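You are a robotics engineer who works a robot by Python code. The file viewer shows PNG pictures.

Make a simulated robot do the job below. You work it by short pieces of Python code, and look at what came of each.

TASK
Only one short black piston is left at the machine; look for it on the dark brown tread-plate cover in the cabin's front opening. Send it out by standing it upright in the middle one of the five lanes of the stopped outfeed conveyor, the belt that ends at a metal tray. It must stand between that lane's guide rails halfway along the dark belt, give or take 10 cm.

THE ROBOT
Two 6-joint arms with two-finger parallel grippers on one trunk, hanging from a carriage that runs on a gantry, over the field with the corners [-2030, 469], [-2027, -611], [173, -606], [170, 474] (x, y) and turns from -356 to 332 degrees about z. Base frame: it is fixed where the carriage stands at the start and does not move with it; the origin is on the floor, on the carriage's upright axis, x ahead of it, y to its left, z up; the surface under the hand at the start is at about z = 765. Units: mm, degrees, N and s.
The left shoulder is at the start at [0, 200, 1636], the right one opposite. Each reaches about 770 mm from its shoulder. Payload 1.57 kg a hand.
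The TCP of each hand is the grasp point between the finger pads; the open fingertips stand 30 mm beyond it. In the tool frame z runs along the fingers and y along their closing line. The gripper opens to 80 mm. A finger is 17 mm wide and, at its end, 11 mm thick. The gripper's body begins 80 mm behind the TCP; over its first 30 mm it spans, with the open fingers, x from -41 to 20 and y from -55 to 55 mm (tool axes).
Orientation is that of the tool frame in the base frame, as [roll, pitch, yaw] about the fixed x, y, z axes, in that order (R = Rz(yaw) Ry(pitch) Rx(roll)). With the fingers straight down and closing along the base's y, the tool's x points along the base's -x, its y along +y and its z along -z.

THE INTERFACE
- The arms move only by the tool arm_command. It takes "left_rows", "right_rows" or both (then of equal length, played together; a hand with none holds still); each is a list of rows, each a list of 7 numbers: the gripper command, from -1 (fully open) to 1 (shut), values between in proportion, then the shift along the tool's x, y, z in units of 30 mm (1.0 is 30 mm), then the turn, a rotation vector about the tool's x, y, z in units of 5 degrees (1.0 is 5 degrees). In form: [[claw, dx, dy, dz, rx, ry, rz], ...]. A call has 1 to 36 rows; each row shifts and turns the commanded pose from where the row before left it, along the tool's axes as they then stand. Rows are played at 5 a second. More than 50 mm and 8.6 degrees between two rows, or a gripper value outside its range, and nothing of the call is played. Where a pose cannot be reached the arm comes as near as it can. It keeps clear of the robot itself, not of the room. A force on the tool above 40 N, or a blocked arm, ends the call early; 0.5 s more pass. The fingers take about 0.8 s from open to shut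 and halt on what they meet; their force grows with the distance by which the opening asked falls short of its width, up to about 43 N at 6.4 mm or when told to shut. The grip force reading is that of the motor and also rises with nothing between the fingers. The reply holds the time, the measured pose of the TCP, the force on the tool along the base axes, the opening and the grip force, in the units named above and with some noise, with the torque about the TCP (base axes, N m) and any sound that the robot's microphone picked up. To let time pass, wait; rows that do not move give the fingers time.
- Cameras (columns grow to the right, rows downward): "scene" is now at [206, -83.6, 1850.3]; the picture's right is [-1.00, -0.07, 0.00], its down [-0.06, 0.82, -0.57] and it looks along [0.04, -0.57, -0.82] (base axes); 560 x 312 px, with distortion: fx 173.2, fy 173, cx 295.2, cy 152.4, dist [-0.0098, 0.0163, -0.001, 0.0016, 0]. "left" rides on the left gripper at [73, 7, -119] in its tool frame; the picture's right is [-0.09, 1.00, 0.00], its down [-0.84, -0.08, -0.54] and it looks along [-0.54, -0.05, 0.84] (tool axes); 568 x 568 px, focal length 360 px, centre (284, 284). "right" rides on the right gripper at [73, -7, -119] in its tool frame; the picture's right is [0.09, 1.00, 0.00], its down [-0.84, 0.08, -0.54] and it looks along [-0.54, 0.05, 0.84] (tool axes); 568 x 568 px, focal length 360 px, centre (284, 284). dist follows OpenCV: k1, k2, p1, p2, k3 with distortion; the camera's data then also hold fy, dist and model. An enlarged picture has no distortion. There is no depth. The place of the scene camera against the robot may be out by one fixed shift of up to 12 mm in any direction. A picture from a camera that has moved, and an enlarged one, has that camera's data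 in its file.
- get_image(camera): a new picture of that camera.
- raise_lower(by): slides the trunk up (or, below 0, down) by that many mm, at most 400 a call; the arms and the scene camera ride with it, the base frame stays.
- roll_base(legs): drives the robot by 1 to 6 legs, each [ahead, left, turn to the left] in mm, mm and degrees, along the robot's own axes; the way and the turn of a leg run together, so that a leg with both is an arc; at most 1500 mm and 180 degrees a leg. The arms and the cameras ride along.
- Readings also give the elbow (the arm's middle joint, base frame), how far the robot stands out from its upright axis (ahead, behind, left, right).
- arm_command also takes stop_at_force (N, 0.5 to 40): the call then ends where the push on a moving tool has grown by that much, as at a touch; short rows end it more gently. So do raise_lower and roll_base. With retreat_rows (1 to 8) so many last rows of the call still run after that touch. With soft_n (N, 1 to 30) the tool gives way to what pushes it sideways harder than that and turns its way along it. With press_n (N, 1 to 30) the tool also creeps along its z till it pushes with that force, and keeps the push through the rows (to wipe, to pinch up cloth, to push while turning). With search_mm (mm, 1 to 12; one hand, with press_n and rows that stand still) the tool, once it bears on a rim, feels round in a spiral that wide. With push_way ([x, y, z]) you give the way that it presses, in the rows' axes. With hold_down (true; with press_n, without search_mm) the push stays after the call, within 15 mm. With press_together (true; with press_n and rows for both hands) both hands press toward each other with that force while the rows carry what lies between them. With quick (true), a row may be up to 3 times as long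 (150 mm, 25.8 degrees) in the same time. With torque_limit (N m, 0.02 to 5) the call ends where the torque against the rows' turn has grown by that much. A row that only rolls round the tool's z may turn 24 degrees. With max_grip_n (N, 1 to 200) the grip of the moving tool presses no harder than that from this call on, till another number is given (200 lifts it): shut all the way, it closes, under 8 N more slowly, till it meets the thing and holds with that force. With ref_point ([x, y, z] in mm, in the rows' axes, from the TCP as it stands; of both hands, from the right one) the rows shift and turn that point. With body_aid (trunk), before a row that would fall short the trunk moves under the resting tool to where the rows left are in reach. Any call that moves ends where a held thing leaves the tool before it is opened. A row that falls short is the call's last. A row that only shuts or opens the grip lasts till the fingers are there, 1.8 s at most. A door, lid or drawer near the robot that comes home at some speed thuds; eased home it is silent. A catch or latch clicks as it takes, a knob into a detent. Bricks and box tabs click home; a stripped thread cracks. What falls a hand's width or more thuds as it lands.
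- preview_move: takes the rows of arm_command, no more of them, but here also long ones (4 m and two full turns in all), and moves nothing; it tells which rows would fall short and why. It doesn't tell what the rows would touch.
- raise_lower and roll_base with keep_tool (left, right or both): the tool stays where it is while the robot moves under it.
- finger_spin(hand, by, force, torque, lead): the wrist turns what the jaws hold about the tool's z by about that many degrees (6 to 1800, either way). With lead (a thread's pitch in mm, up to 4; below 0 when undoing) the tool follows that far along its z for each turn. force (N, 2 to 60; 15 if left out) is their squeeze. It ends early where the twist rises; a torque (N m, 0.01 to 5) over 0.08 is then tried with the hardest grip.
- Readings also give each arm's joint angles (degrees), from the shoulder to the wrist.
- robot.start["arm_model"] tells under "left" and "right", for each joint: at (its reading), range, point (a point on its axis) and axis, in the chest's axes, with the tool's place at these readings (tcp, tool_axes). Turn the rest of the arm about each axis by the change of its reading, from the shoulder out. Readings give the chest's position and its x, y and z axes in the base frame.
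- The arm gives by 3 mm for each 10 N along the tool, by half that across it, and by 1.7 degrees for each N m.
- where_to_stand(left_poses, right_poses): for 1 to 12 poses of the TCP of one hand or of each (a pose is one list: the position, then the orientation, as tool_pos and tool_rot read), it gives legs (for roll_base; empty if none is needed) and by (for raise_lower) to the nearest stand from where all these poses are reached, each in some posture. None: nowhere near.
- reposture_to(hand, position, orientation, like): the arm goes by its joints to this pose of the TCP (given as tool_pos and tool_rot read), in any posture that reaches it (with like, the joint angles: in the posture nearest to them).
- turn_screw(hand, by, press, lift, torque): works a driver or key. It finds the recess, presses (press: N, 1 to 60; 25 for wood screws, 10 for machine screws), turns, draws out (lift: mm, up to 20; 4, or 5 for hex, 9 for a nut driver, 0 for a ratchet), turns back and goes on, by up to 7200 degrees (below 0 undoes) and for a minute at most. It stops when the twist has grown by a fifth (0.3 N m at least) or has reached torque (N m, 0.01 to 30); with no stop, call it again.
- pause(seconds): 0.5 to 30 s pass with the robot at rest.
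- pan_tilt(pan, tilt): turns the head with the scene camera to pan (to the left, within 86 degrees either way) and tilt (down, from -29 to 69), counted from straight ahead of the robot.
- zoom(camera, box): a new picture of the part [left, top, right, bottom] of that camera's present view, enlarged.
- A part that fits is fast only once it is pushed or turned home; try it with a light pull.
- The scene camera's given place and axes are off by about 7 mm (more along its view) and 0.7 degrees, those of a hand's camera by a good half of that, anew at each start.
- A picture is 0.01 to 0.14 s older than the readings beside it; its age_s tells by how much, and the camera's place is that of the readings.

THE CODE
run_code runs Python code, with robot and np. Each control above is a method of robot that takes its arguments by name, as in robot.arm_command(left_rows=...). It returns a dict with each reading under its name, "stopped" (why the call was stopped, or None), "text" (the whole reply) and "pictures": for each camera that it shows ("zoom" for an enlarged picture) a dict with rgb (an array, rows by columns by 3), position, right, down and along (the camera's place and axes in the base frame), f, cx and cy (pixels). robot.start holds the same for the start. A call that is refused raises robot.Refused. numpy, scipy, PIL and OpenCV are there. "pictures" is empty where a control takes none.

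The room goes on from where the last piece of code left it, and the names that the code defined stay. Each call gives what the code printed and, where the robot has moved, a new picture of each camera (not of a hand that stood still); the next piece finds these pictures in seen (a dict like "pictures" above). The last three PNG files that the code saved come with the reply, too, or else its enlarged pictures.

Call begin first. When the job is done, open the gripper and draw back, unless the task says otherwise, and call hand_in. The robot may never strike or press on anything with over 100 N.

Request:
begin()

```text
The code runs in /workdir/runs/start0.
t: 0.0
left_tool_pos: [228.9, 199.1, 1000.4]
left_tool_rot: [-180.0, 28.7, -180.0]
left_contact_force: [-0.8, -0.8, 0.0]
left_torque: [0.0, -0.01, -0.02]
left_finger_gap: 79.8
left_grasp_force: 0.1
left_joint angles: [0.0, -19.4, 0.0, 80.7, 0.0, -32.7, 0.0]
left_elbow: [-71.4, 199.9, 1340.2]
right_tool_pos: [304.9, -370.7, 1000.0]
right_tool_rot: [180.0, 0.0, -179.9]
right_contact_force: [-0.8, 1.0, 0.1]
right_torque: [0.01, 0.01, -0.04]
right_finger_gap: 80.0
right_grasp_force: 0.0
right_joint angles: [29.2, 28.9, 0.0, 26.1, 0.0, -55.0, -29.2]
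right_elbow: [152.0, -286.0, 1387.1]
trunk travel left (down, up): [-635.0, 1.0]
robot x, y, heading: [2.7, 1.4, 0.0]
stands out: [355.0, 130.0, 263.0, 425.0]
chest position: [-0.0, 0.4, 1637.3]
chest axes: [[1.0, 0.0, 0.0], [0.0, 1.0, 0.0], [0.0, 0.0, 1.0]]
head pan, tilt: [-85.9, 54.9]
at 0 s; pictures: scene, right, left
```

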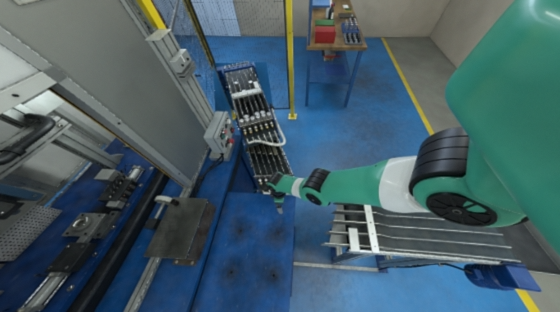

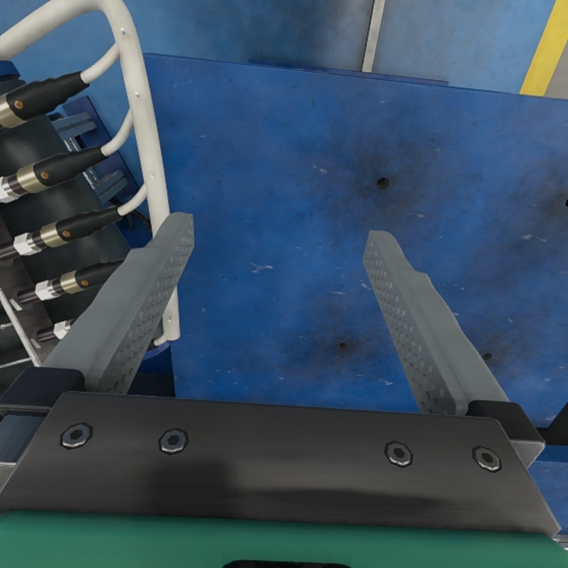

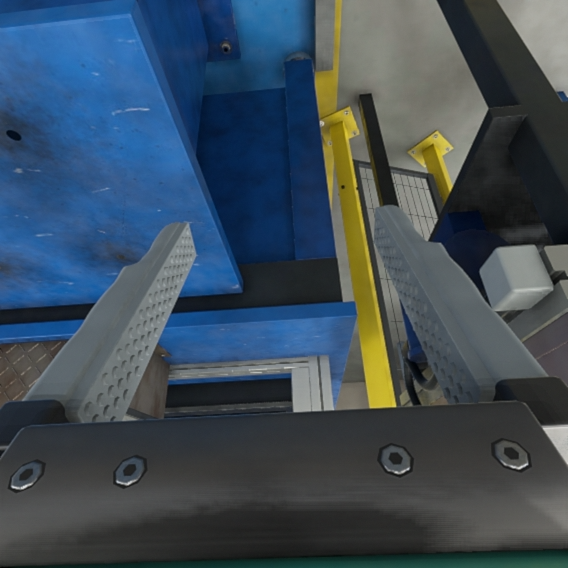

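```python
import numpy as np, cv2, json
from PIL import Image
print(robot.start.keys())
print(json.dumps(robot.start['arm_model'], default=str)[:3000])
def save(p,name,scale=1):
    im=Image.fromarray(np.asarray(p['rgb']).astype(np.uint8))
    if scale!=1: im=im.resize((int(im.width*scale),int(im.height*scale)),Image.LANCZOS)
    im.save(name)
def info(p):
    return {k:(np.round(v,3).tolist() if not isinstance(v,str) else v) for k,v in p.items() if k!='rgb' and v is not None}
print(info(robot.start['pictures']['scene']))
r=robot.pan_tilt(pan=0,tilt=45)
print(r['text'])
p=robot.get_image(camera='scene')['pictures']['scene']; print(info(p)); save(p,'a.png',2)
```

```text
dict_keys(['stopped', 'text', 't', 'left_tool_pos', 'left_tool_rot', 'left_contact_force', 'left_torque', 'left_finger_gap', 'left_grasp_force', 'left_joint angles', 'left_elbow', 'right_tool_pos', 'right_tool_rot', 'right_contact_force', 'right_torque', 'right_finger_gap', 'right_grasp_force', 'right_joint angles', 'right_elbow', 'trunk travel left (down, up)', 'robot x, y, heading', 'stands out', 'chest position', 'chest axes', 'head pan, tilt', 'pictures', 'arm_model'])
{"left": {"at": [-0.04, -19.39, 0.0, 80.75, 0.03, -32.69, 0.0], "range": [[-107.0, 107.0], [-66.0, 124.0], [0.0, 0.0], [2.0, 147.0], [-164.0, 164.0], [-55.0, 115.0], [-172.0, 172.0]], "point": [[0.0, 199.6, 95.2], [0.0, 199.6, 0.0], [-30.2, 199.6, -85.7], [-69.0, 199.6, -296.8], [-19.0, 199.6, -362.2], [121.3, 199.5, -438.8], [154.8, 199.4, -500.2]], "axis": [[0.0, 0.0, 1.0], [-0.0008, -1.0, 0.0], [0.0, 0.0, 0.0], [-0.0008, -1.0, 0.0], [-0.8776, 0.0007, 0.4793], [-0.0005, -1.0, 0.0004], [-0.4797, 0.0006, 0.8774]], "slides": [false, false, false, false, false, false, false], "tcp": [229.2, 199.3, -636.2], "tool_axes": [[-0.8774, 0.0002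, -0.4797], [0.0005, 1.0, -0.0005], [0.4797, -0.0006, -0.8774]]}, "right": {"at": [29.19, 28.95, 0.0, 26.06, 0.0, -55.0, -29.19], "range": [[-107.0, 107.0], [-66.0, 124.0], [0.0, 0.0], [2.0, 147.0], [-164.0, 164.0], [-55.0, 115.0], [-172.0, 172.0]], "point": [[0.0, -199.6, 95.2], [0.0, -199.6, 0.0], [38.4, -221.0, -79.5], [153.5, -285.3, -248.9], [190.6, -306.0, -319.4], [304.9, -369.9, -411.1], [304.9, -369.9, -481.1]], "axis": [[0.0, 0.0, -1.0], [-0.4877, -0.873, 0.0], [0.0, 0.0, 0.0], [-0.4877, -0.873, 0.0], [0.7152, -0.3995, -0.5735], [-0.4877, -0.873, 0.0], [0.0001, -0.0001, -1.0]], "slides": [false, false, false, false, false, false, false], "tcp": [305.0, -369.9, -636.1], "tool_axes": [[-1.0, 0.0, -0.0001], [0.0, 1.0, -0.0001], [0.0001, -0.0001, -1.0]]}}
{'position': [206.0, -83.6, 1850.3], 'right': [-0.998, -0.071, 0.0], 'down': [-0.058, 0.816, -0.575], 'along': [0.041, -0.573, -0.818], 'f': 173.2, 'cx': 295.2, 'cy': 152.4, 'fy': 173.0, 'dist': [-0.01, 0.016, -0.001, 0.002, 0.0], 'model': 'radial', 'age_s': 0.047}
t: 2.0
left_tool_pos: [228.9, 199.1, 1000.4]
left_tool_rot: [-180.0, 28.7, -180.0]
left_contact_force: [-0.7, -0.3, -0.5]
left_torque: [-0.06, 0.01, 0.01]
left_finger_gap: 79.8
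left_grasp_force: 0.1
left_joint angles: [0.0, -19.4, 0.0, 80.8, 0.0, -32.7, 0.0]
left_elbow: [-71.4, 199.9, 1340.2]
right_tool_pos: [304.9, -370.8, 1000.0]
right_tool_rot: [180.0, 0.0, -179.9]
right_contact_force: [1.4, -0.6, 0.0]
right_torque: [0.0, 0.01, 0.01]
right_finger_gap: 80.0
right_grasp_force: 0.0
right_joint angles: [29.2, 29.0, 0.0, 26.1, 0.0, -55.0, -29.2]
right_elbow: [152.0, -286.0, 1387.1]
trunk travel left (down, up): [-635.0, 1.0]
robot x, y, heading: [2.7, 1.4, 0.0]
stands out: [355.0, 130.0, 263.0, 425.0]
chest position: [-0.0, 0.4, 1637.3]
chest axes: [[1.0, 0.0, 0.0], [0.0, 1.0, 0.0], [0.0, 0.0, 1.0]]
head pan, tilt: [-0.1, 45.1]
{'position': [295.5, -0.2, 1865.7], 'right': [-0.001, -1.0, 0.0], 'down': [-0.708, 0.001, -0.706], 'along': [0.706, -0.001, -0.708], 'f': 173.2, 'cx': 295.2, 'cy': 152.4, 'fy': 173.0, 'dist': [-0.01, 0.016, -0.001, 0.002, 0.0], 'model': 'radial', 'age_s': 0.048}
at 2 s; pictures: scene, a.png
```

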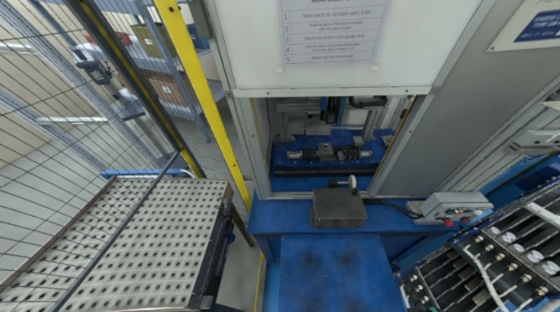

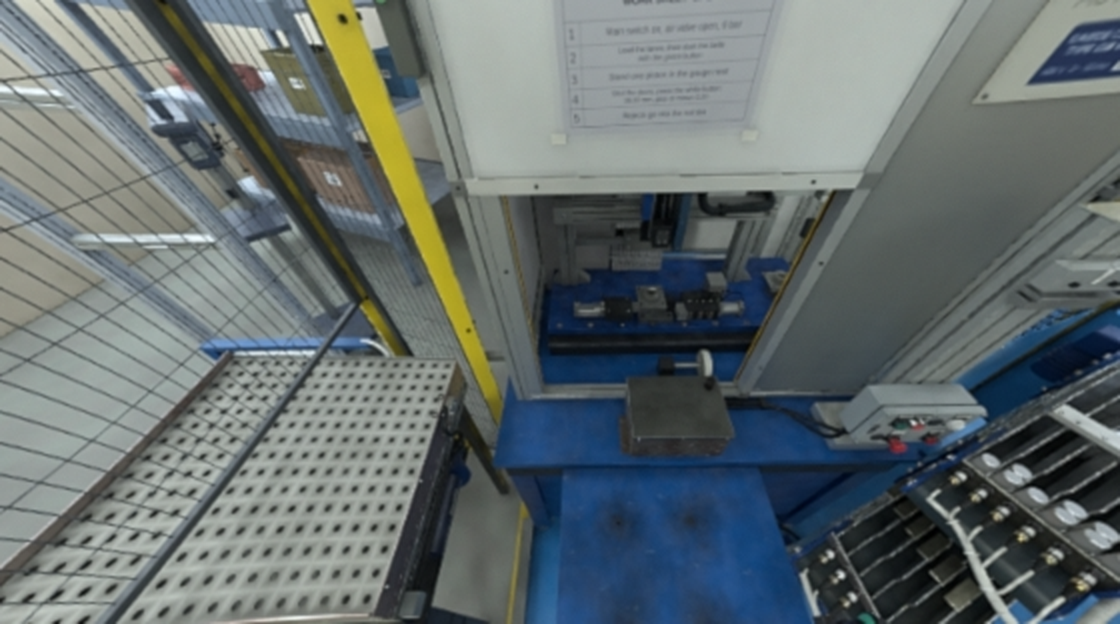

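```python
z=robot.zoom(camera='scene',box=[295,165,385,240])['pictures']['zoom']; print(info(z), z['rgb'].shape); save(z,'a.png'); zc0=z
z=robot.zoom(camera='scene',box=[240,85,430,240])['pictures']['zoom']; print(info(z), z['rgb'].shape); save(z,'b.png')
z=robot.zoom(camera='scene',box=[265,0,400,80])['pictures']['zoom']; print(info(z), z['rgb'].shape); save(z,'c.png')
```

```text
{'position': [295.5, -0.2, 1865.7], 'right': [-0.001, -1.0, 0.0], 'down': [-0.708, 0.001, -0.706], 'along': [0.706, -0.001, -0.708], 'f': 716.8, 'cx': 94.8, 'cy': -52.4, 'age_s': 0.048} (312, 560, 3)
{'position': [295.5, -0.2, 1865.7], 'right': [-0.001, -1.0, 0.0], 'down': [-0.708, 0.001, -0.706], 'along': [0.706, -0.001, -0.708], 'f': 347.1, 'cx': 201.0, 'cy': 135.3, 'age_s': 0.048} (312, 560, 3)
{'position': [295.5, -0.2, 1865.7], 'right': [-0.001, -1.0, 0.0], 'down': [-0.708, 0.001, -0.706], 'along': [0.706, -0.001, -0.708], 'f': 678.4, 'cx': 134.9, 'cy': 594.6, 'age_s': 0.048} (312, 560, 3)
at 2 s; pictures: a.png, b.png, c.png
```

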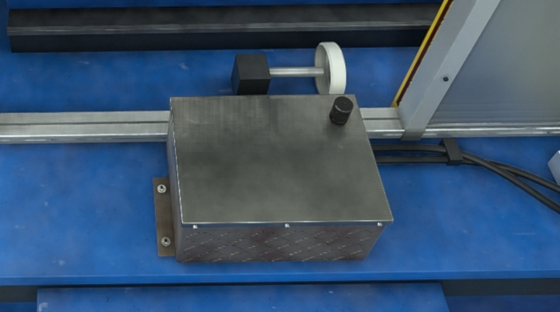

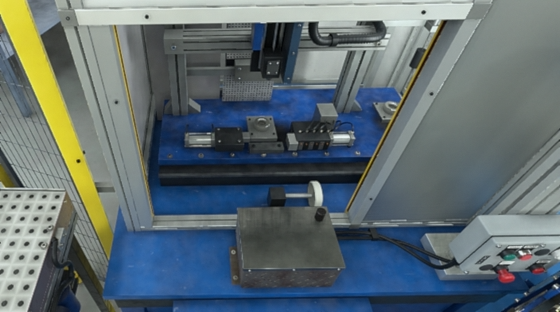

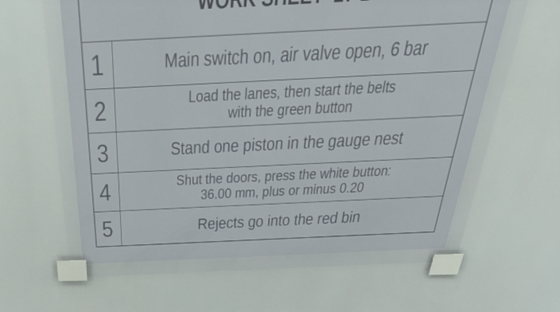

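```python
z=robot.zoom(camera='scene',box=[335,172,375,202])['pictures']['zoom']; print(info(z), z['rgb'].shape); save(z,'a.png',2); zc1=z
r=robot.pan_tilt(pan=-86,tilt=50)
p=robot.get_image(camera='scene')['pictures']['scene']; print(info(p)); save(p,'b.png',2)
z=robot.zoom(camera='scene',box=[310,190,560,312])['pictures']['zoom']; print(info(z), z['rgb'].shape); save(z,'c.png',2); zo0=z
```

```text
{'position': [295.5, -0.2, 1865.7], 'right': [-0.001, -1.0, 0.0], 'down': [-0.708, 0.001, -0.706], 'along': [0.706, -0.001, -0.708], 'f': 1793.0, 'cx': -339.0, 'cy': -203.2, 'age_s': 0.048} (312, 560, 3)
{'position': [206.5, -89.7, 1857.7], 'right': [-0.997, -0.072, 0.0], 'down': [-0.055, 0.765, -0.642], 'along': [0.046, -0.64, -0.767], 'f': 173.2, 'cx': 295.2, 'cy': 152.4, 'fy': 173.0, 'dist': [-0.01, 0.016, -0.001, 0.002, 0.0], 'model': 'radial', 'age_s': 0.048}
{'position': [206.5, -89.7, 1857.7], 'right': [-0.997, -0.072, 0.0], 'down': [-0.055, 0.765, -0.642], 'along': [0.046, -0.64, -0.767], 'f': 412.0, 'cx': -34.6, 'cy': -71.0, 'age_s': 0.048} (312, 560, 3)
at 4 s; pictures: scene, a.png, b.png, c.png
```

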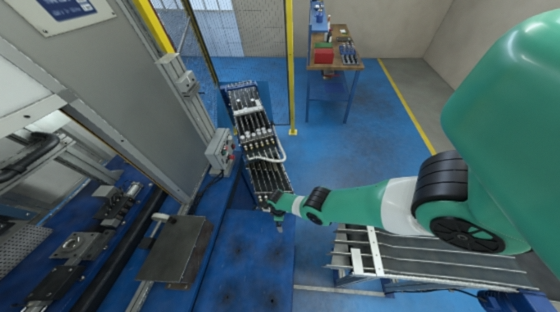

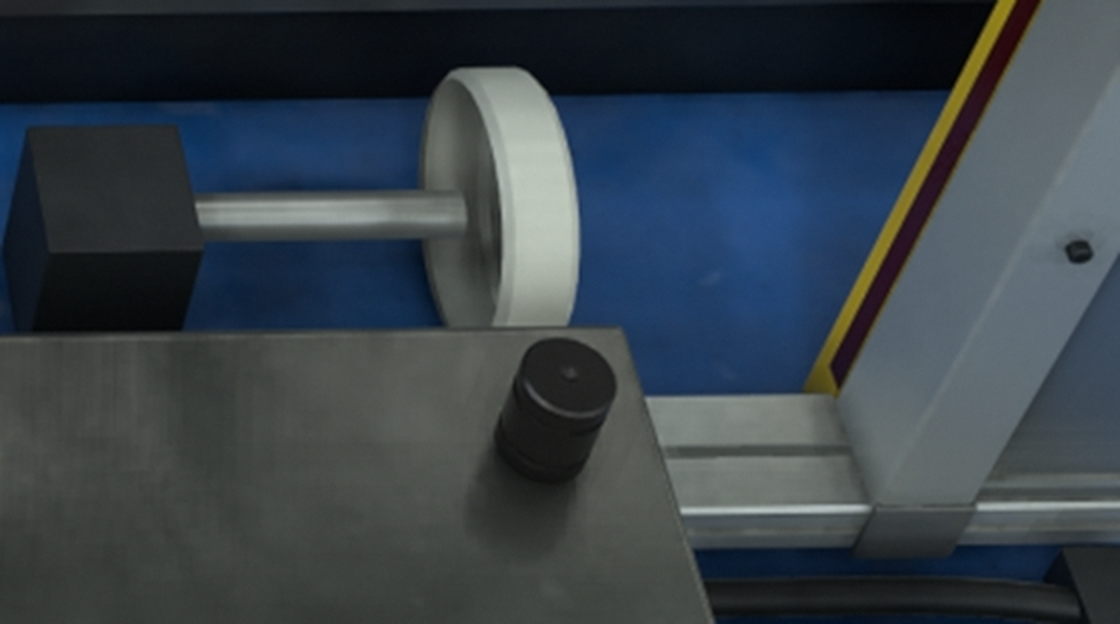

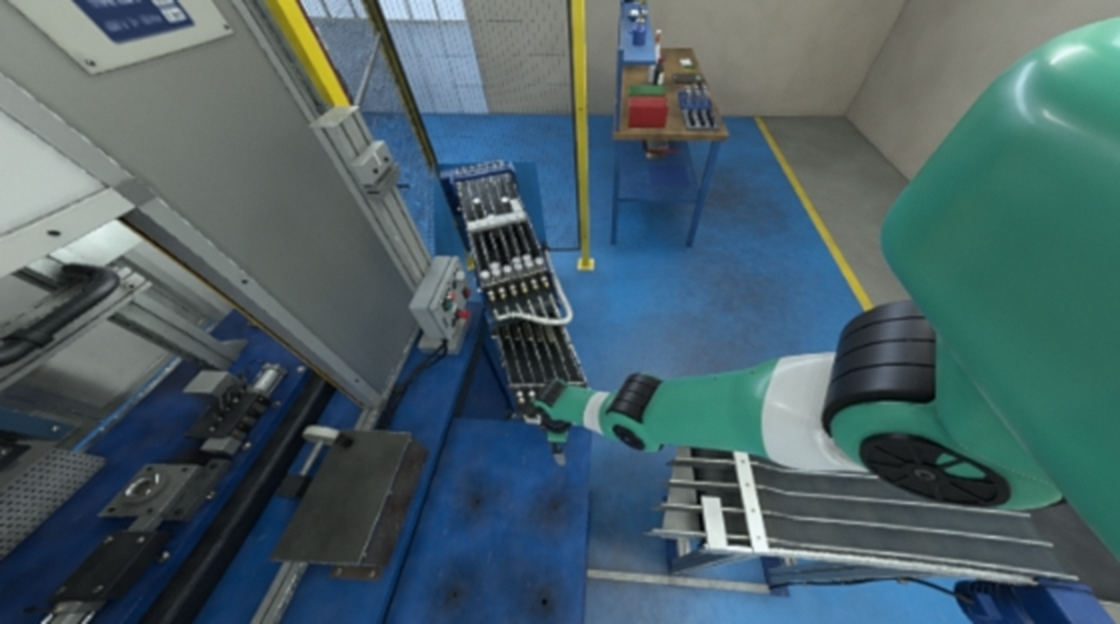

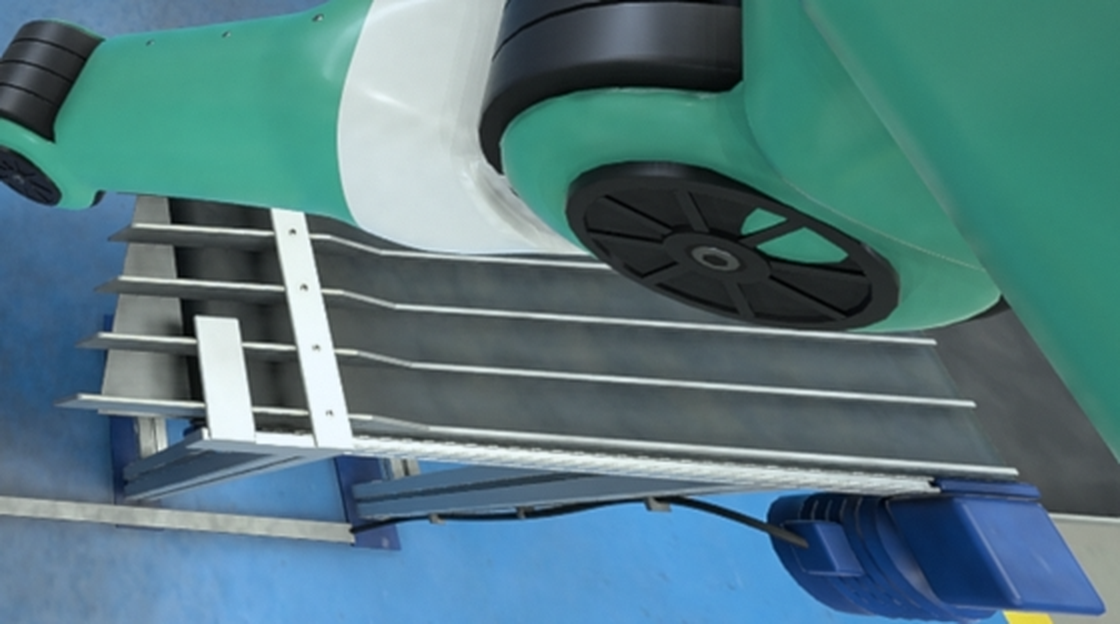

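```python
from scipy.spatial.transform import Rotation as Rot
def ray(p,u,v):
    fx=p['f']; fy=p.get('fy',fx) or fx
    x=(u-p['cx'])/fx; y=(v-p['cy'])/fy
    if p.get('dist') is not None:
        K=np.array([[fx,0,p['cx']],[0,fy,p['cy']],[0,0,1.]])
        x,y=cv2.undistortPoints(np.array([[[u,v]]],float),K,np.array(p['dist'],float))[0,0]
    d=np.array(p['along'])+x*np.array(p['right'])+y*np.array(p['down'])
    return np.array(p['position'],float), d/np.linalg.norm(d)
def atz(p,u,v,z):
    o,d=ray(p,u,v); return o+d*(z-o[2])/d[2]
def tri(*obs):
    A=np.zeros((3,3)); b=np.zeros(3); rs=[ray(*o) for o in obs]
    for o,d in rs:
        M=np.eye(3)-np.outer(d,d); A+=M; b+=M@o
    X=np.linalg.solve(A,b)
    return np.round(X,1),[round(float(np.linalg.norm(np.cross(X-o,d))),1) for o,d in rs]
def proj(p,X):
    v=np.array(X,float)-np.array(p['position']); z=v@np.array(p['along'])
    x=v@np.array(p['right'])/z; y=v@np.array(p['down'])/z
    if p.get('dist') is not None:
        k1,k2,p1,p2,k3=p['dist']; r2=x*x+y*y; s=1+k1*r2+k2*r2*r2+k3*r2**3
        x,y=x*s+2*p1*x*y+p2*(r2+2*x*x), y*s+p1*(r2+2*y*y)+2*p2*x*y
    return np.array([p['cx']+p['f']*x, p['cy']+(p.get('fy') or p['f'])*y])
z=robot.zoom(camera='scene',box=[125,200,225,295])['pictures']['zoom']; print(info(z), z['rgb'].shape); save(z,'a.png',2); zc2=z
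z=robot.zoom(camera='scene',box=[150,205,190,235])['pictures']['zoom']; print(info(z), z['rgb'].shape); save(z,'b.png',2); zc3=z
z=robot.zoom(camera='scene',box=[200,70,320,220])['pictures']['zoom']; print(info(z), z['rgb'].shape); save(z,'c.png',2); zi0=z
```

```text
{'position': [206.5, -89.7, 1857.7], 'right': [-0.997, -0.072, 0.0], 'down': [-0.055, 0.765, -0.642], 'along': [0.046, -0.64, -0.767], 'f': 567.7, 'cx': 673.6, 'cy': -156.4, 'age_s': 0.048} (312, 560, 3)
{'position': [206.5, -89.7, 1857.7], 'right': [-0.997, -0.072, 0.0], 'down': [-0.055, 0.765, -0.642], 'along': [0.046, -0.64, -0.767], 'f': 1788.1, 'cx': 1576.3, 'cy': -545.8, 'age_s': 0.048} (312, 560, 3)
{'position': [206.5, -89.7, 1857.7], 'right': [-0.997, -0.072, 0.0], 'down': [-0.055, 0.765, -0.642], 'along': [0.046, -0.64, -0.767], 'f': 358.8, 'cx': 353.3, 'cy': 170.9, 'age_s': 0.048} (312, 560, 3)
at 4 s; pictures: a.png, b.png, c.png
```

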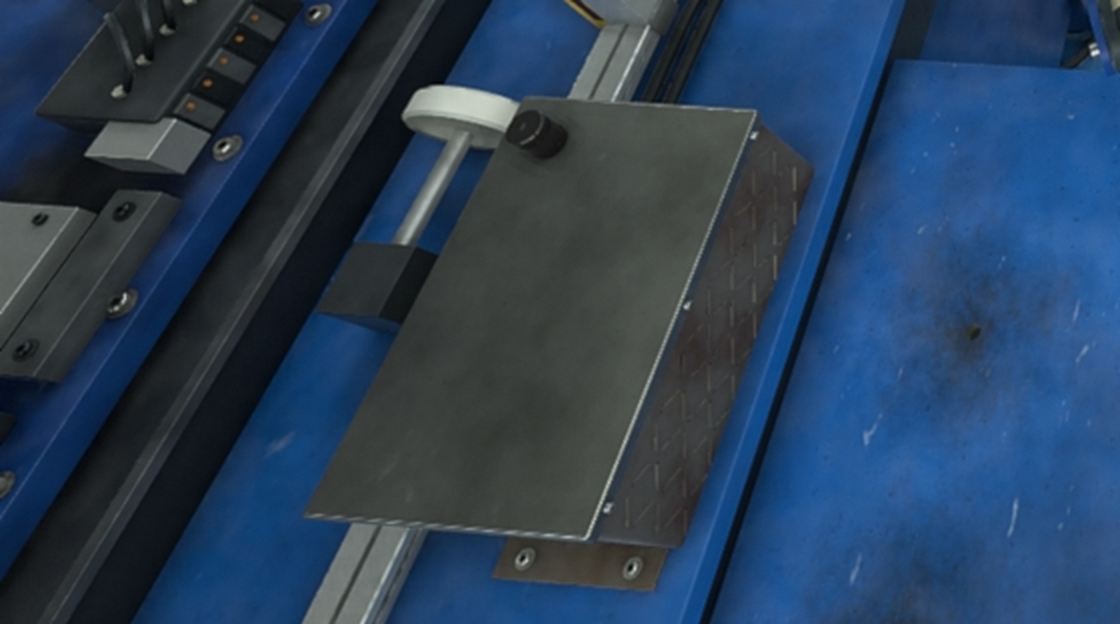

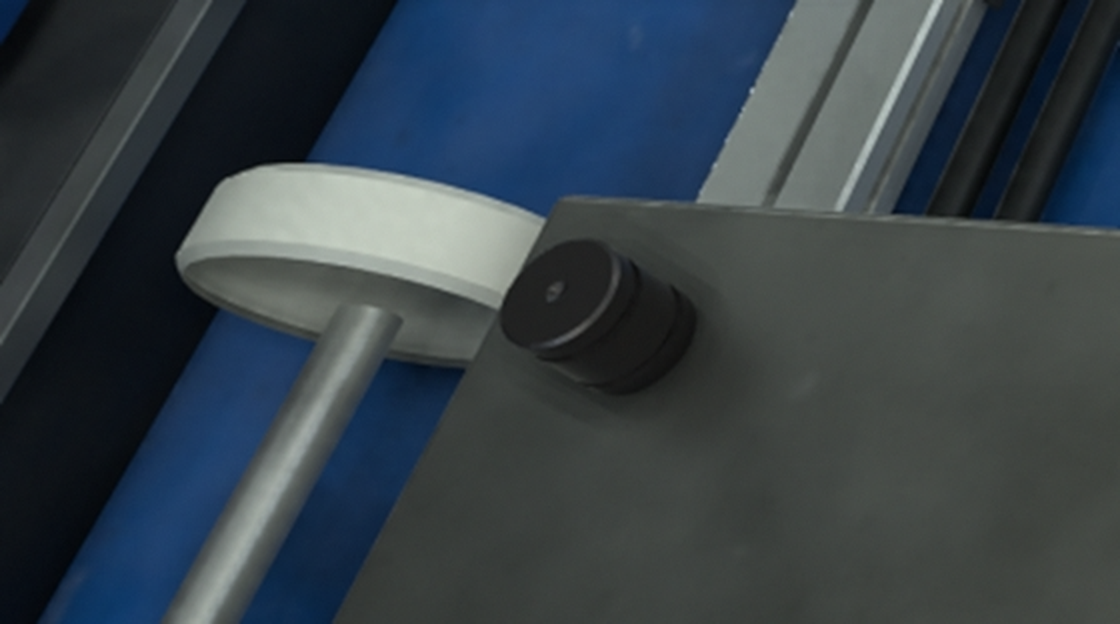

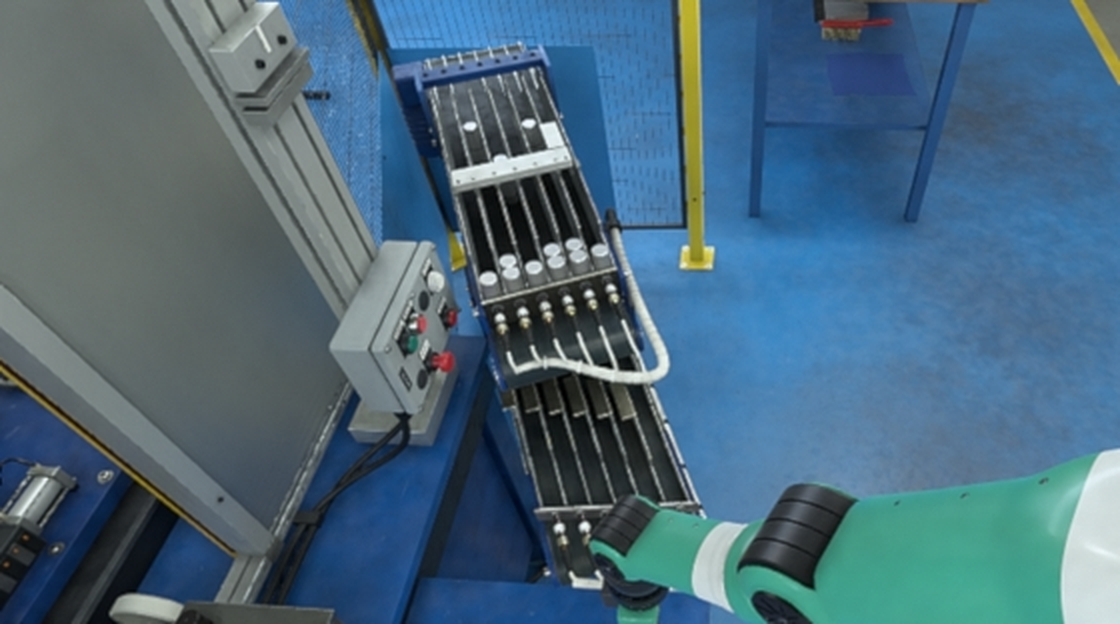

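```python
print('piston top',tri((zc1,570/2,374/2),(zc3,555/2,291/2)))
print('cover far right',tri((zc1,622/2,327/2),(zc3,563/2,197/2)))
print('cover near right',tri((zc0,393,221),(zc2,756/2,110/2)))
print('cover near left',tri((zc0,182,224),(zc2,590/2,540/2)))
print('cover far left',tri((zc0,170,97),(zc2,305/2,517/2)))
print(robot.where_to_stand(right_poses=[[760,-250,1000,180,0,180]]))
```

```text
piston top (array([ 820.5, -331.2, 1035.5]), [6.5, 6.5])
cover far right (array([ 858.1, -363.8,  999.4]), [7.3, 7.3])
cover near right (array([ 677.3, -365.6,  998.2]), [5.4, 5.4])
cover near left (array([ 677.9, -105.8,  988.7]), [5.7, 5.7])
cover far left (array([ 862. , -104.5,  987.9]), [6.7, 6.7])
{'stopped': None, 'text': 'legs: None\nby: None', 'legs': None, 'by': None, 'pictures': {}}
at 4 s; pictures: scene
```

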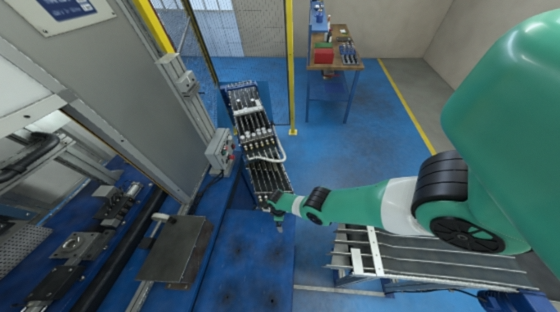

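```python
r=robot.pan_tilt(pan=86,tilt=45)
p=robot.get_image(camera='scene')['pictures']['scene']; print(info(p)); save(p,'a.png',2); sl0=p
r=robot.pan_tilt(pan=0,tilt=69)
p=robot.get_image(camera='scene')['pictures']['scene']; print(info(p)); save(p,'b.png',2); sd0=p
r=robot.pan_tilt(pan=-86,tilt=69)
p=robot.get_image(camera='scene')['pictures']['scene']; print(info(p)); save(p,'c.png',2); sr0=p
```

```text
{'position': [206.7, 95.2, 1865.7], 'right': [0.998, -0.07, 0.0], 'down': [-0.049, -0.706, -0.706], 'along': [0.049, 0.704, -0.708], 'f': 173.2, 'cx': 295.2, 'cy': 152.4, 'fy': 173.0, 'dist': [-0.01, 0.016, -0.001, 0.002, 0.0], 'model': 'radial', 'age_s': 0.049}
{'position': [263.3, 0.0, 1832.5], 'right': [0.001, -1.0, 0.0], 'down': [-0.932, -0.001, -0.362], 'along': [0.362, 0.0, -0.932], 'f': 173.2, 'cx': 295.2, 'cy': 152.4, 'fy': 173.0, 'dist': [-0.01, 0.016, -0.001, 0.002, 0.0], 'model': 'radial', 'age_s': 0.049}
{'position': [204.6, -63.1, 1832.5], 'right': [-0.997, -0.072, 0.0], 'down': [-0.067, 0.93, -0.362], 'along': [0.026, -0.362, -0.932], 'f': 173.2, 'cx': 295.2, 'cy': 152.4, 'fy': 173.0, 'dist': [-0.01, 0.016, -0.001, 0.002, 0.0], 'model': 'radial', 'age_s': 0.05}
at 11 s; pictures: scene, a.png, b.png, c.png
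```

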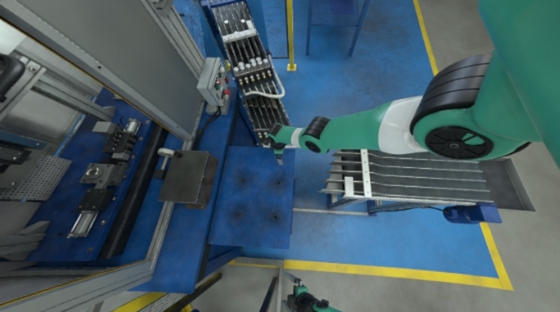

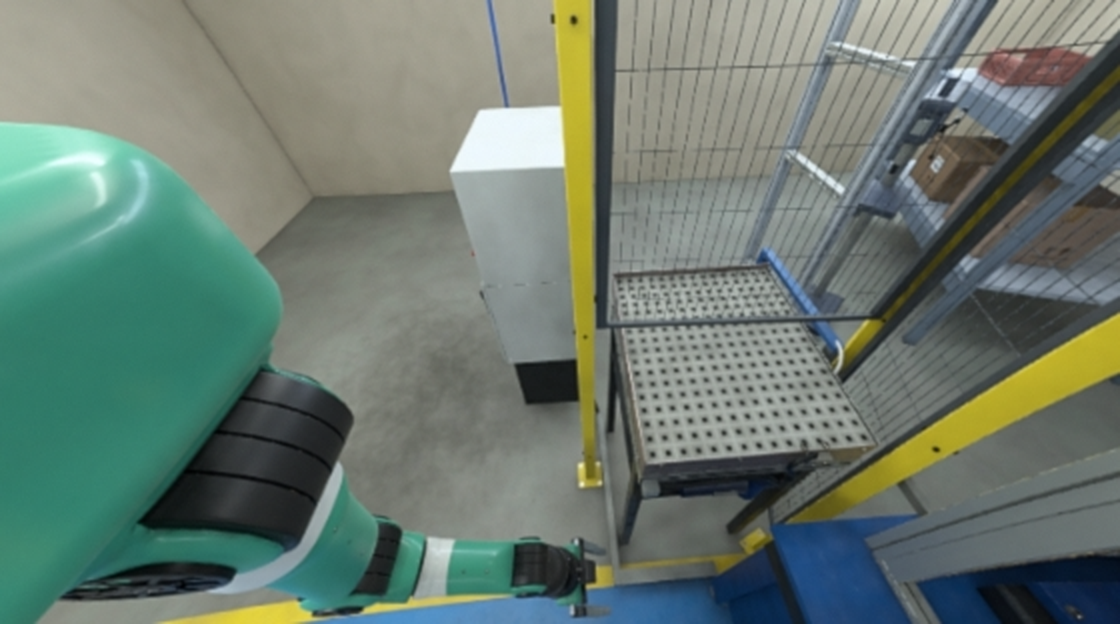

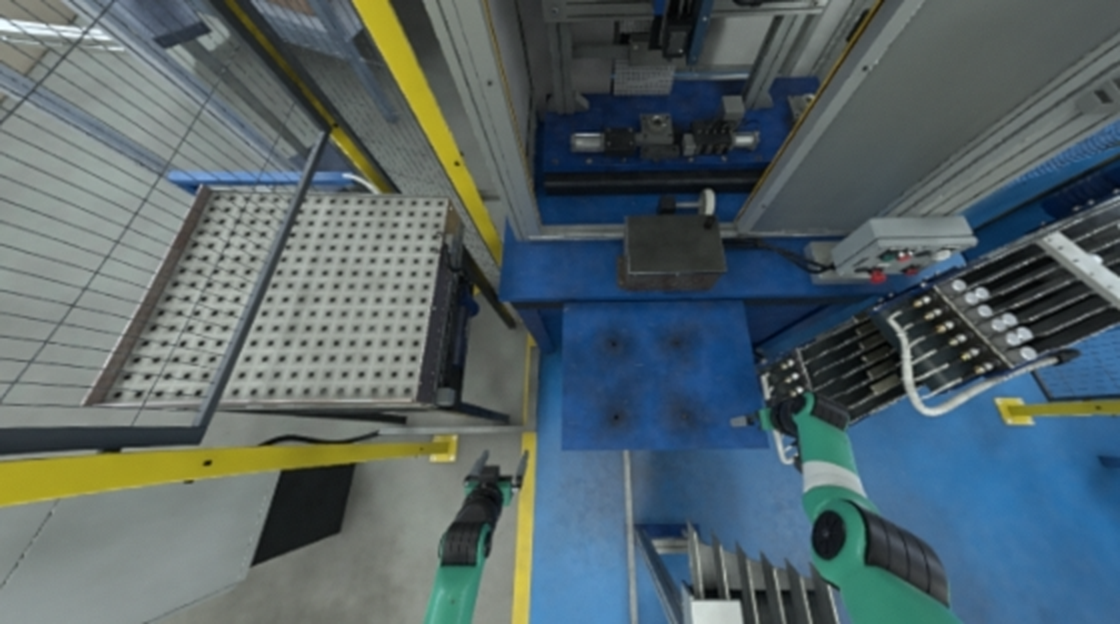

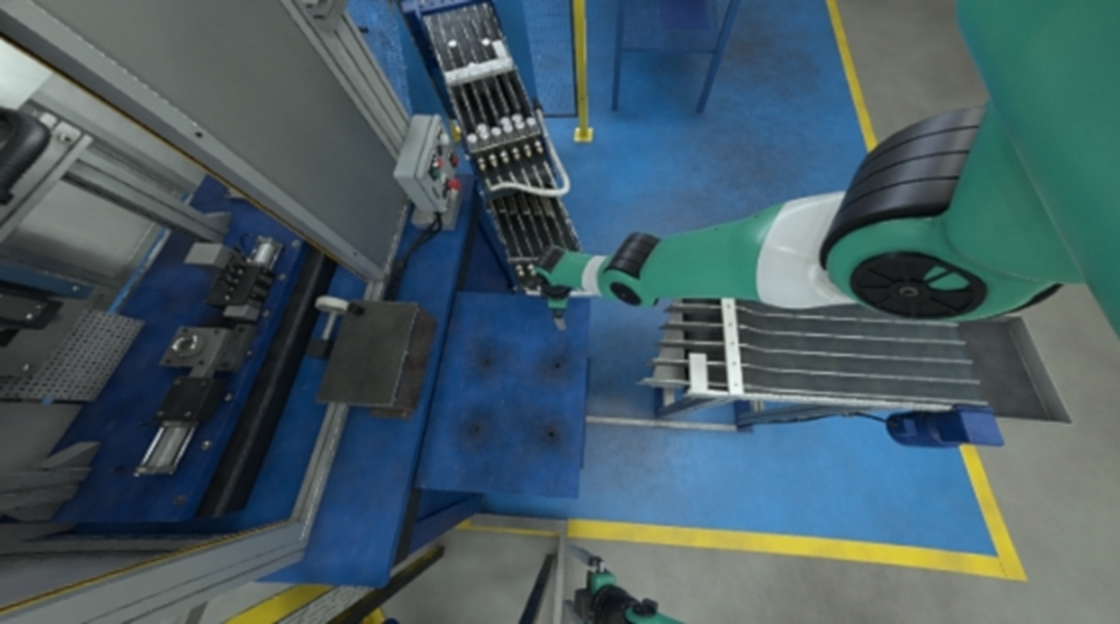

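```python
AM=robot.start['arm_model']
def RR(rpy): return Rot.from_euler('xyz',rpy,degrees=True).as_matrix()
def rpy(R): return Rot.from_matrix(R).as_euler('xyz',degrees=True)
def fk(hand,q):
    m=AM[hand]; T=np.eye(4); pts=[]
    for i in range(7):
        a=np.array(m['axis'][i]); p=np.array(m['point'][i])
        pts.append((T@np.r_[p,1])[:3])
        if np.linalg.norm(a)<0.5: continue
        R=Rot.from_rotvec(a/np.linalg.norm(a)*np.radians(q[i]-m['at'][i])).as_matrix()
        Ti=np.eye(4); Ti[:3,:3]=R; Ti[:3,3]=p-R@p
        T=T@Ti
    tcp=(T@np.r_[m['tcp'],1])[:3]
    R=T[:3,:3]@np.array(m['tool_axes']).T
    return tcp,R,pts
from scipy.optimize import least_squares
IDX=[0,1,3,4,5,6]
def ik(hand,pos,R,chest,yaw,seeds=None):
    C=RR([0,0,yaw]); pl=C.T@(np.array(pos,float)-np.array(chest,float)); Rl=C.T@R
    rng=np.array(AM[hand]['range'])[IDX]
    def full(x):
        q=np.zeros(7); q[IDX]=x; return q
    def f(x):
        t,Rr,_=fk(hand,full(x)); return np.r_[t-pl,200*Rot.from_matrix(Rl.T@Rr).as_rotvec()]
    out=[]; rs=np.random.RandomState(0)
    for s in (seeds or [None]*8):
        x0=rs.uniform(rng[:,0],rng[:,1]) if s is None else np.clip(np.array(s,float)[IDX],rng[:,0]+.1,rng[:,1]-.1)
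        r=least_squares(f,x0,bounds=(rng[:,0],rng[:,1]),max_nfev=60)
        if np.linalg.norm(r.fun)<1.5 and not any(np.abs(full(r.x)-o).max()<2 for o in out): out.append(full(r.x))
    return [np.round(o,1).tolist() for o in out]
S={}
def st(r=None):
    global S
    if r is None: r=robot.pause(seconds=0.5)
    S=r; return r
def show(r,hand='right'):
    print('stopped:',r.get('stopped'),'| t',r['t'],'| pos',r[hand+'_tool_pos'],'rot',r[hand+'_tool_rot'],'F',r[hand+'_contact_force'],'gap',r[hand+'_finger_gap'],'grip',r[hand+'_grasp_force'],'q',r[hand+'_joint angles'],'| base',r['robot x, y, heading'],'chest',r['chest position'])
def rows_to(hand,pos,R,grip,step=25,rstep=5,frm=None):
    p0=np.array(S[hand+'_tool_pos'],float) if frm is None else np.array(frm[0],float)
    R0=RR(S[hand+'_tool_rot']) if frm is None else frm[1]
    pos=np.array(pos,float); R=R0 if R is None else R
    rv=Rot.from_matrix(R0.T@R).as_rotvec()
    n=int(max(1,np.ceil(np.linalg.norm(pos-p0)/step),np.ceil(np.degrees(np.linalg.norm(rv))/rstep)))
    rows=[]; Rc=R0
    for i in range(n):
        d=Rc.T@((pos-p0)/n)
        rows.append([grip]+list(d/30)+list(np.degrees(rv)/n/5))
        Rc=Rc@Rot.from_rotvec(rv/n).as_matrix()
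    return [[float(x) for x in r] for r in rows]
def move(hand,pos,R,grip,step=25,rstep=5,**kw):
    rows=rows_to(hand,pos,R,grip,step,rstep)
    for i in range(0,len(rows),36):
        r=st(robot.arm_command(**{hand+'_rows':rows[i:i+36]},**kw))
        if r.get('stopped'): break
    show(r,hand); return r
def prev(hand,pos,R,grip=-1):
    print(robot.preview_move(**{hand+'_rows':rows_to(hand,pos,R,grip,45,8)})['text'])
st(); show(S); show(S,'left')
print(fk('right',S['right_joint angles'])[0]+np.array(S['chest position']))
for pos,pit in [([350,-250,1200],40),([400,-250,1200],35),([300,-250,1150],35),([250,-200,1150],45),([300,-200,1200],50)]:
    print(pos,pit,ik('right',pos,RR([180,pit,180]),S['chest position'],0))
```

```text
stopped: None | t 11.5 | pos [304.9, -370.8, 1000.0] rot [180.0, 0.0, -179.9] F [-0.4, 0.4, 0.1] gap 80.0 grip 0.0 q [29.2, 28.9, 0.0, 26.1, 0.0, -55.0, -29.2] | base [2.7, 1.4, 0.0] chest [-0.0, 0.4, 1637.3]
stopped: None | t 11.5 | pos [228.9, 199.1, 1000.4] rot [-180.0, 28.7, -180.0] F [-0.2, -0.8, -0.3] gap 79.8 grip 0.2 q [0.0, -19.4, 0.0, 80.8, 0.0, -32.7, 0.0] | base [2.7, 1.4, 0.0] chest [-0.0, 0.4, 1637.3]
[ 304.72161314 -369.41424668 1001.01639846]
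[350, -250, 1200] 40 []
[400, -250, 1200] 35 []
[300, -250, 1150] 35 []
[250, -200, 1150] 45 [[0.5, -33.5, 0.0, 117.7, 0.6, -39.1, -0.8]]
[300, -200, 1200] 50 [[0.4, -27.4, 0.0, 123.4, 0.4, -46.1, -0.5]]
at 12 s; pictures: scene
```

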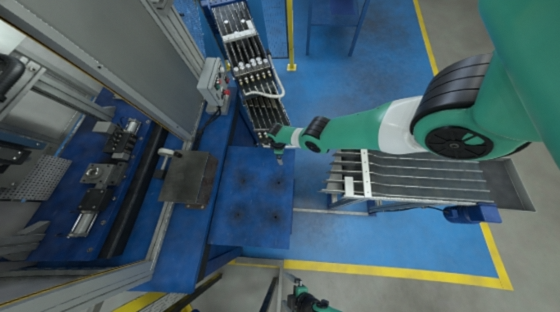

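```python
Rt=RR([180,50,180])
prev('right',[280,-200,1190],Rt); prev('left',[230,200,1190],Rt)
move('right',[280,-200,1190],Rt,-1); move('left',[230,200,1190],Rt,-1)
print(S['stands out'],S['left_elbow'],S['right_elbow'])
```

```text
right hand would fall short: row 1, 2, 3, 4, 5, 6, 7 (row 1: joint 5 at its end (1 is at the shoulder); short by 37.0 mm and 7.0 degrees; another posture of the arm reaches the last pose; with body_aid the robot looks for a place from which the rows are in reach)
every row is in reach
stopped: None | t 12.1 | pos [305.2, -368.7, 999.4] rot [180.0, 0.0, -179.9] F [-0.9, 0.0, -0.2] gap 80.0 grip 0.1 q [29.0, 29.1, 0.0, 25.7, 0.0, -54.8, -29.0] | base [2.7, 1.4, 0.0] chest [-0.0, 0.4, 1637.3]
stopped: None | t 14.4 | pos [229.6, 201.2, 1190.8] rot [-179.7, 49.7, -179.8] F [-0.5, -0.1, 0.4] gap 79.8 grip 0.0 q [1.1, -41.2, 0.0, 126.9, 1.5, -35.9, -1.8] | base [2.7, 1.4, 0.0] chest [-0.0, 0.4, 1637.3]
[356.0, 233.0, 264.0, 424.0] [-177.0, 198.4, 1386.8] [154.0, -282.8, 1387.5]
at 14 s; pictures: scene, left
```

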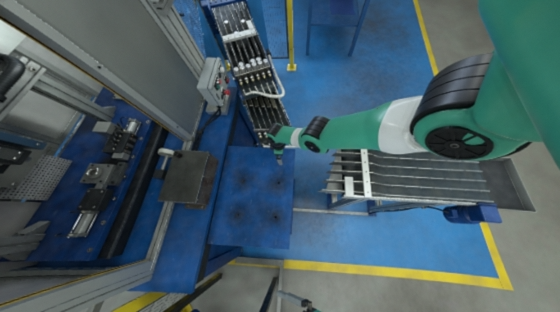

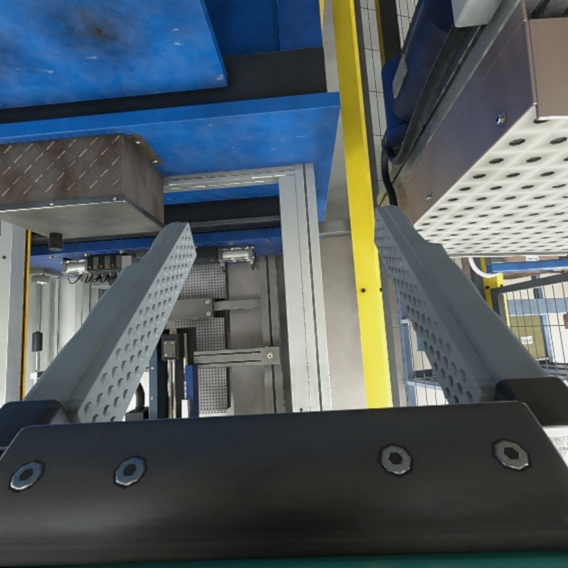

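```python
Lp1=seen['left']
def world_fk(hand,q):
    t,R,_=fk(hand,q); C=np.array(S['chest axes']).T
    return np.array(S['chest position'])+C@t, C@R
def jrows(hand,qs,grip,step=25,rstep=5):
    q0=np.array(S[hand+'_joint angles'],float); rows=[]
    for q1 in qs:
        q1=np.array(q1,float)
        for n in range(1,100):
            P=[world_fk(hand,q0+(q1-q0)*i/n) for i in range(n+1)]
            rr=[]; ok=True
            for (a,Ra),(b,Rb) in zip(P[:-1],P[1:]):
                d=Ra.T@(b-a); rv=Rot.from_matrix(Ra.T@Rb).as_rotvec(degrees=True)
                if np.linalg.norm(d)>step or np.linalg.norm(rv)>rstep: ok=False;break
                rr.append([float(grip)]+[float(x) for x in d/30]+[float(x) for x in rv/5])
            if ok: break
        rows+=rr; q0=q1
    return rows
rows=jrows('right',[[20,10,0,60,0,-40,-20],[0,-32,0,122,0,-40,0]],-1)
print(len(rows)); t=robot.preview_move(right_rows=rows)['text']; print(t)
for q in ([20,10,0,60,0,-40,-20],[0,-32,0,122,0,-40,0]): print(world_fk('right',q)[0])
if 'every row' in t:
    show(st(robot.arm_command(right_rows=rows)))
```

```text
19
every row is in reach
[ 382.92831018 -338.50375298 1038.1493351 ]
[ 275.27690723 -199.16185649 1184.7478822 ]
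stopped: None | t 18.7 | pos [271.8, -199.6, 1183.2] rot [179.8, 50.0, 179.8] F [0.3, 0.4, -0.6] gap 80.0 grip 0.1 q [0.5, -32.6, 0.0, 122.4, 0.7, -39.8, -0.7] | base [2.7, 1.4, 0.0] chest [-0.0, 0.4, 1637.3]
at 19 s; pictures: scene, right
```

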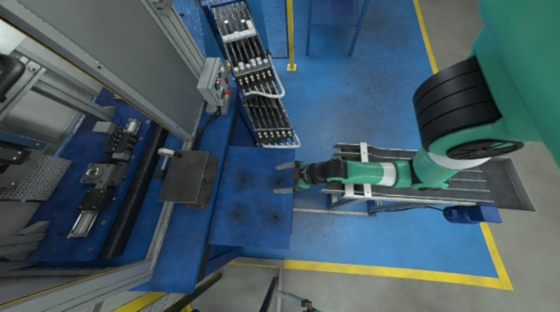

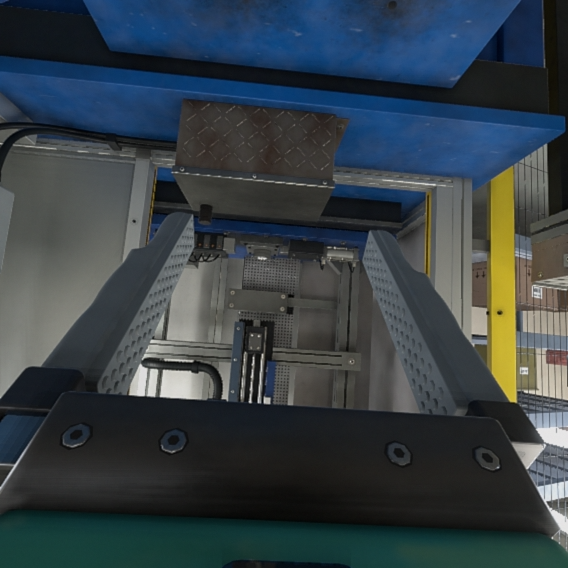

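```python
Rp1=seen['right']
zr=robot.zoom(camera='right',box=[160,165,260,265])['pictures']['zoom']; print(info(zr),zr['rgb'].shape); save(zr,'a.png')
zl=robot.zoom(camera='left',box=[5,190,105,290])['pictures']['zoom']; print(info(zl),zl['rgb'].shape); save(zl,'b.png')
```

```text
{'position': [134.4, -205.8, 1204.2], 'right': [-0.058, 0.996, -0.069], 'down': [0.124, 0.076, 0.989], 'along': [0.991, 0.049, -0.128], 'f': 2041.8, 'cx': 704.3, 'cy': 675.9, 'age_s': 0.031} (568, 568, 3)
{'position': [91.7, 207.3, 1210.7], 'right': [0.06, 0.996, 0.068], 'down': [0.123, -0.075, 0.99], 'along': [0.99, -0.05, -0.127], 'f': 2041.8, 'cx': 1584.7, 'cy': 533.9, 'age_s': 0.048} (568, 568, 3)
at 19 s; pictures: a.png, b.png
```

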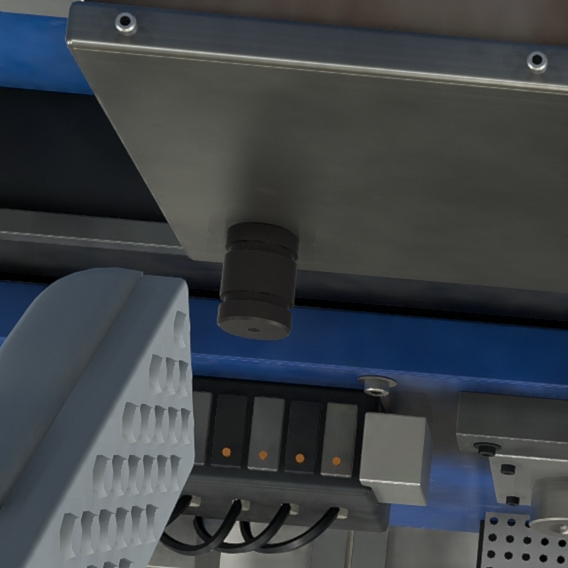

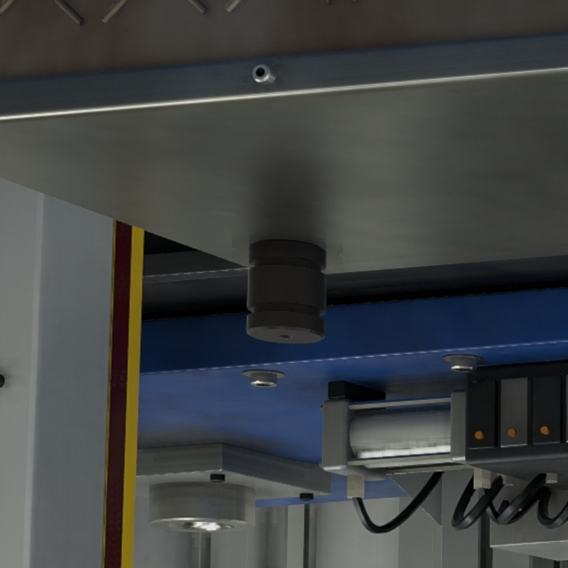

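```python
print('top',tri((zr,254,329),(zl,286,336)))
print('top all',tri((zr,254,329),(zl,286,336),(zc1,570/2,374/2),(zc3,555/2,291/2)))
P0,_=tri((zr,254,329),(zl,286,336),(zc1,570/2,374/2),(zc3,555/2,291/2))
d=(P0-np.array(zr['position']))@np.array(zr['along']); print('dia',74*d/zr['f'])
print('rivet mid',tri((zr,537,62),(zl,261,73)))
print('near right corner',tri((zr,68,42),(zc0,393,221),(zc2,756/2,110/2)))
print('far right corner',tri((zr,189,259),(zc1,622/2,327/2),(zc3,563/2,197/2)))
print(atz(sr0,370,190,850),atz(sr0,490,190,850),atz(sr0,370,150,850))
r=st(robot.roll_base(legs=[[-450,0,0]])); show(r)
r=st(robot.roll_base(legs=[[0,0,-90]])); show(r)
r=st(robot.pan_tilt(pan=0,tilt=69))
p=robot.get_image(camera='scene')['pictures']['scene']; print(info(p)); save(p,'a.png',2); so1=p
```

```text
top (array([ 853.4, -340.3,  996.7]), [1.9, 1.9])
top all (array([ 847.5, -341.3,  998.2]), [3.0, 4.7, 9.3, 5.8])
dia 26.316365432461556
rivet mid (array([ 699.4, -238.6,  953.8]), [2.6, 2.6])
near right corner (array([ 692.2, -374.3,  967.8]), [4.9, 8.1, 3.9])
far right corner (array([ 880.4, -374.2,  967.3]), [2.8, 8.8, 6.5])
[-202.76371394 -247.86502035  850.        ] [-855.47052148 -297.37117182  850.        ] [-223.00847439 -492.49848988  850.        ]
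stopped: None | t 21.5 | pos [-172.5, -200.8, 1184.9] rot [179.7, 50.0, 179.9] F [0.5, 0.2, -0.4] gap 80.0 grip 0.2 q [0.5, -32.6, 0.0, 122.4, 0.8, -39.7, -0.8] | base [-446.0, 1.8, 0.2] chest [-445.7, -0.0, 1636.9]
stopped: None | t 25.6 | pos [-641.7, -276.5, 1184.4] rot [179.7, 50.1, 90.7] F [-0.7, -0.3, 0.6] gap 80.0 grip 0.0 q [0.5, -32.6, 0.0, 122.4, 0.9, -39.7, -0.9] | base [-443.6, -1.0, -88.9] chest [-445.6, -0.0, 1636.9]
{'position': [-440.7, -263.6, 1832.5], 'right': [-1.0, -0.015, 0.0], 'down': [-0.014, 0.932, -0.363], 'along': [0.006, -0.362, -0.932], 'f': 173.2, 'cx': 295.2, 'cy': 152.4, 'fy': 173.0, 'dist': [-0.01, 0.016, -0.001, 0.002, 0.0], 'model': 'radial', 'age_s': 0.038}
at 28 s; pictures: scene, right, left, a.png
```

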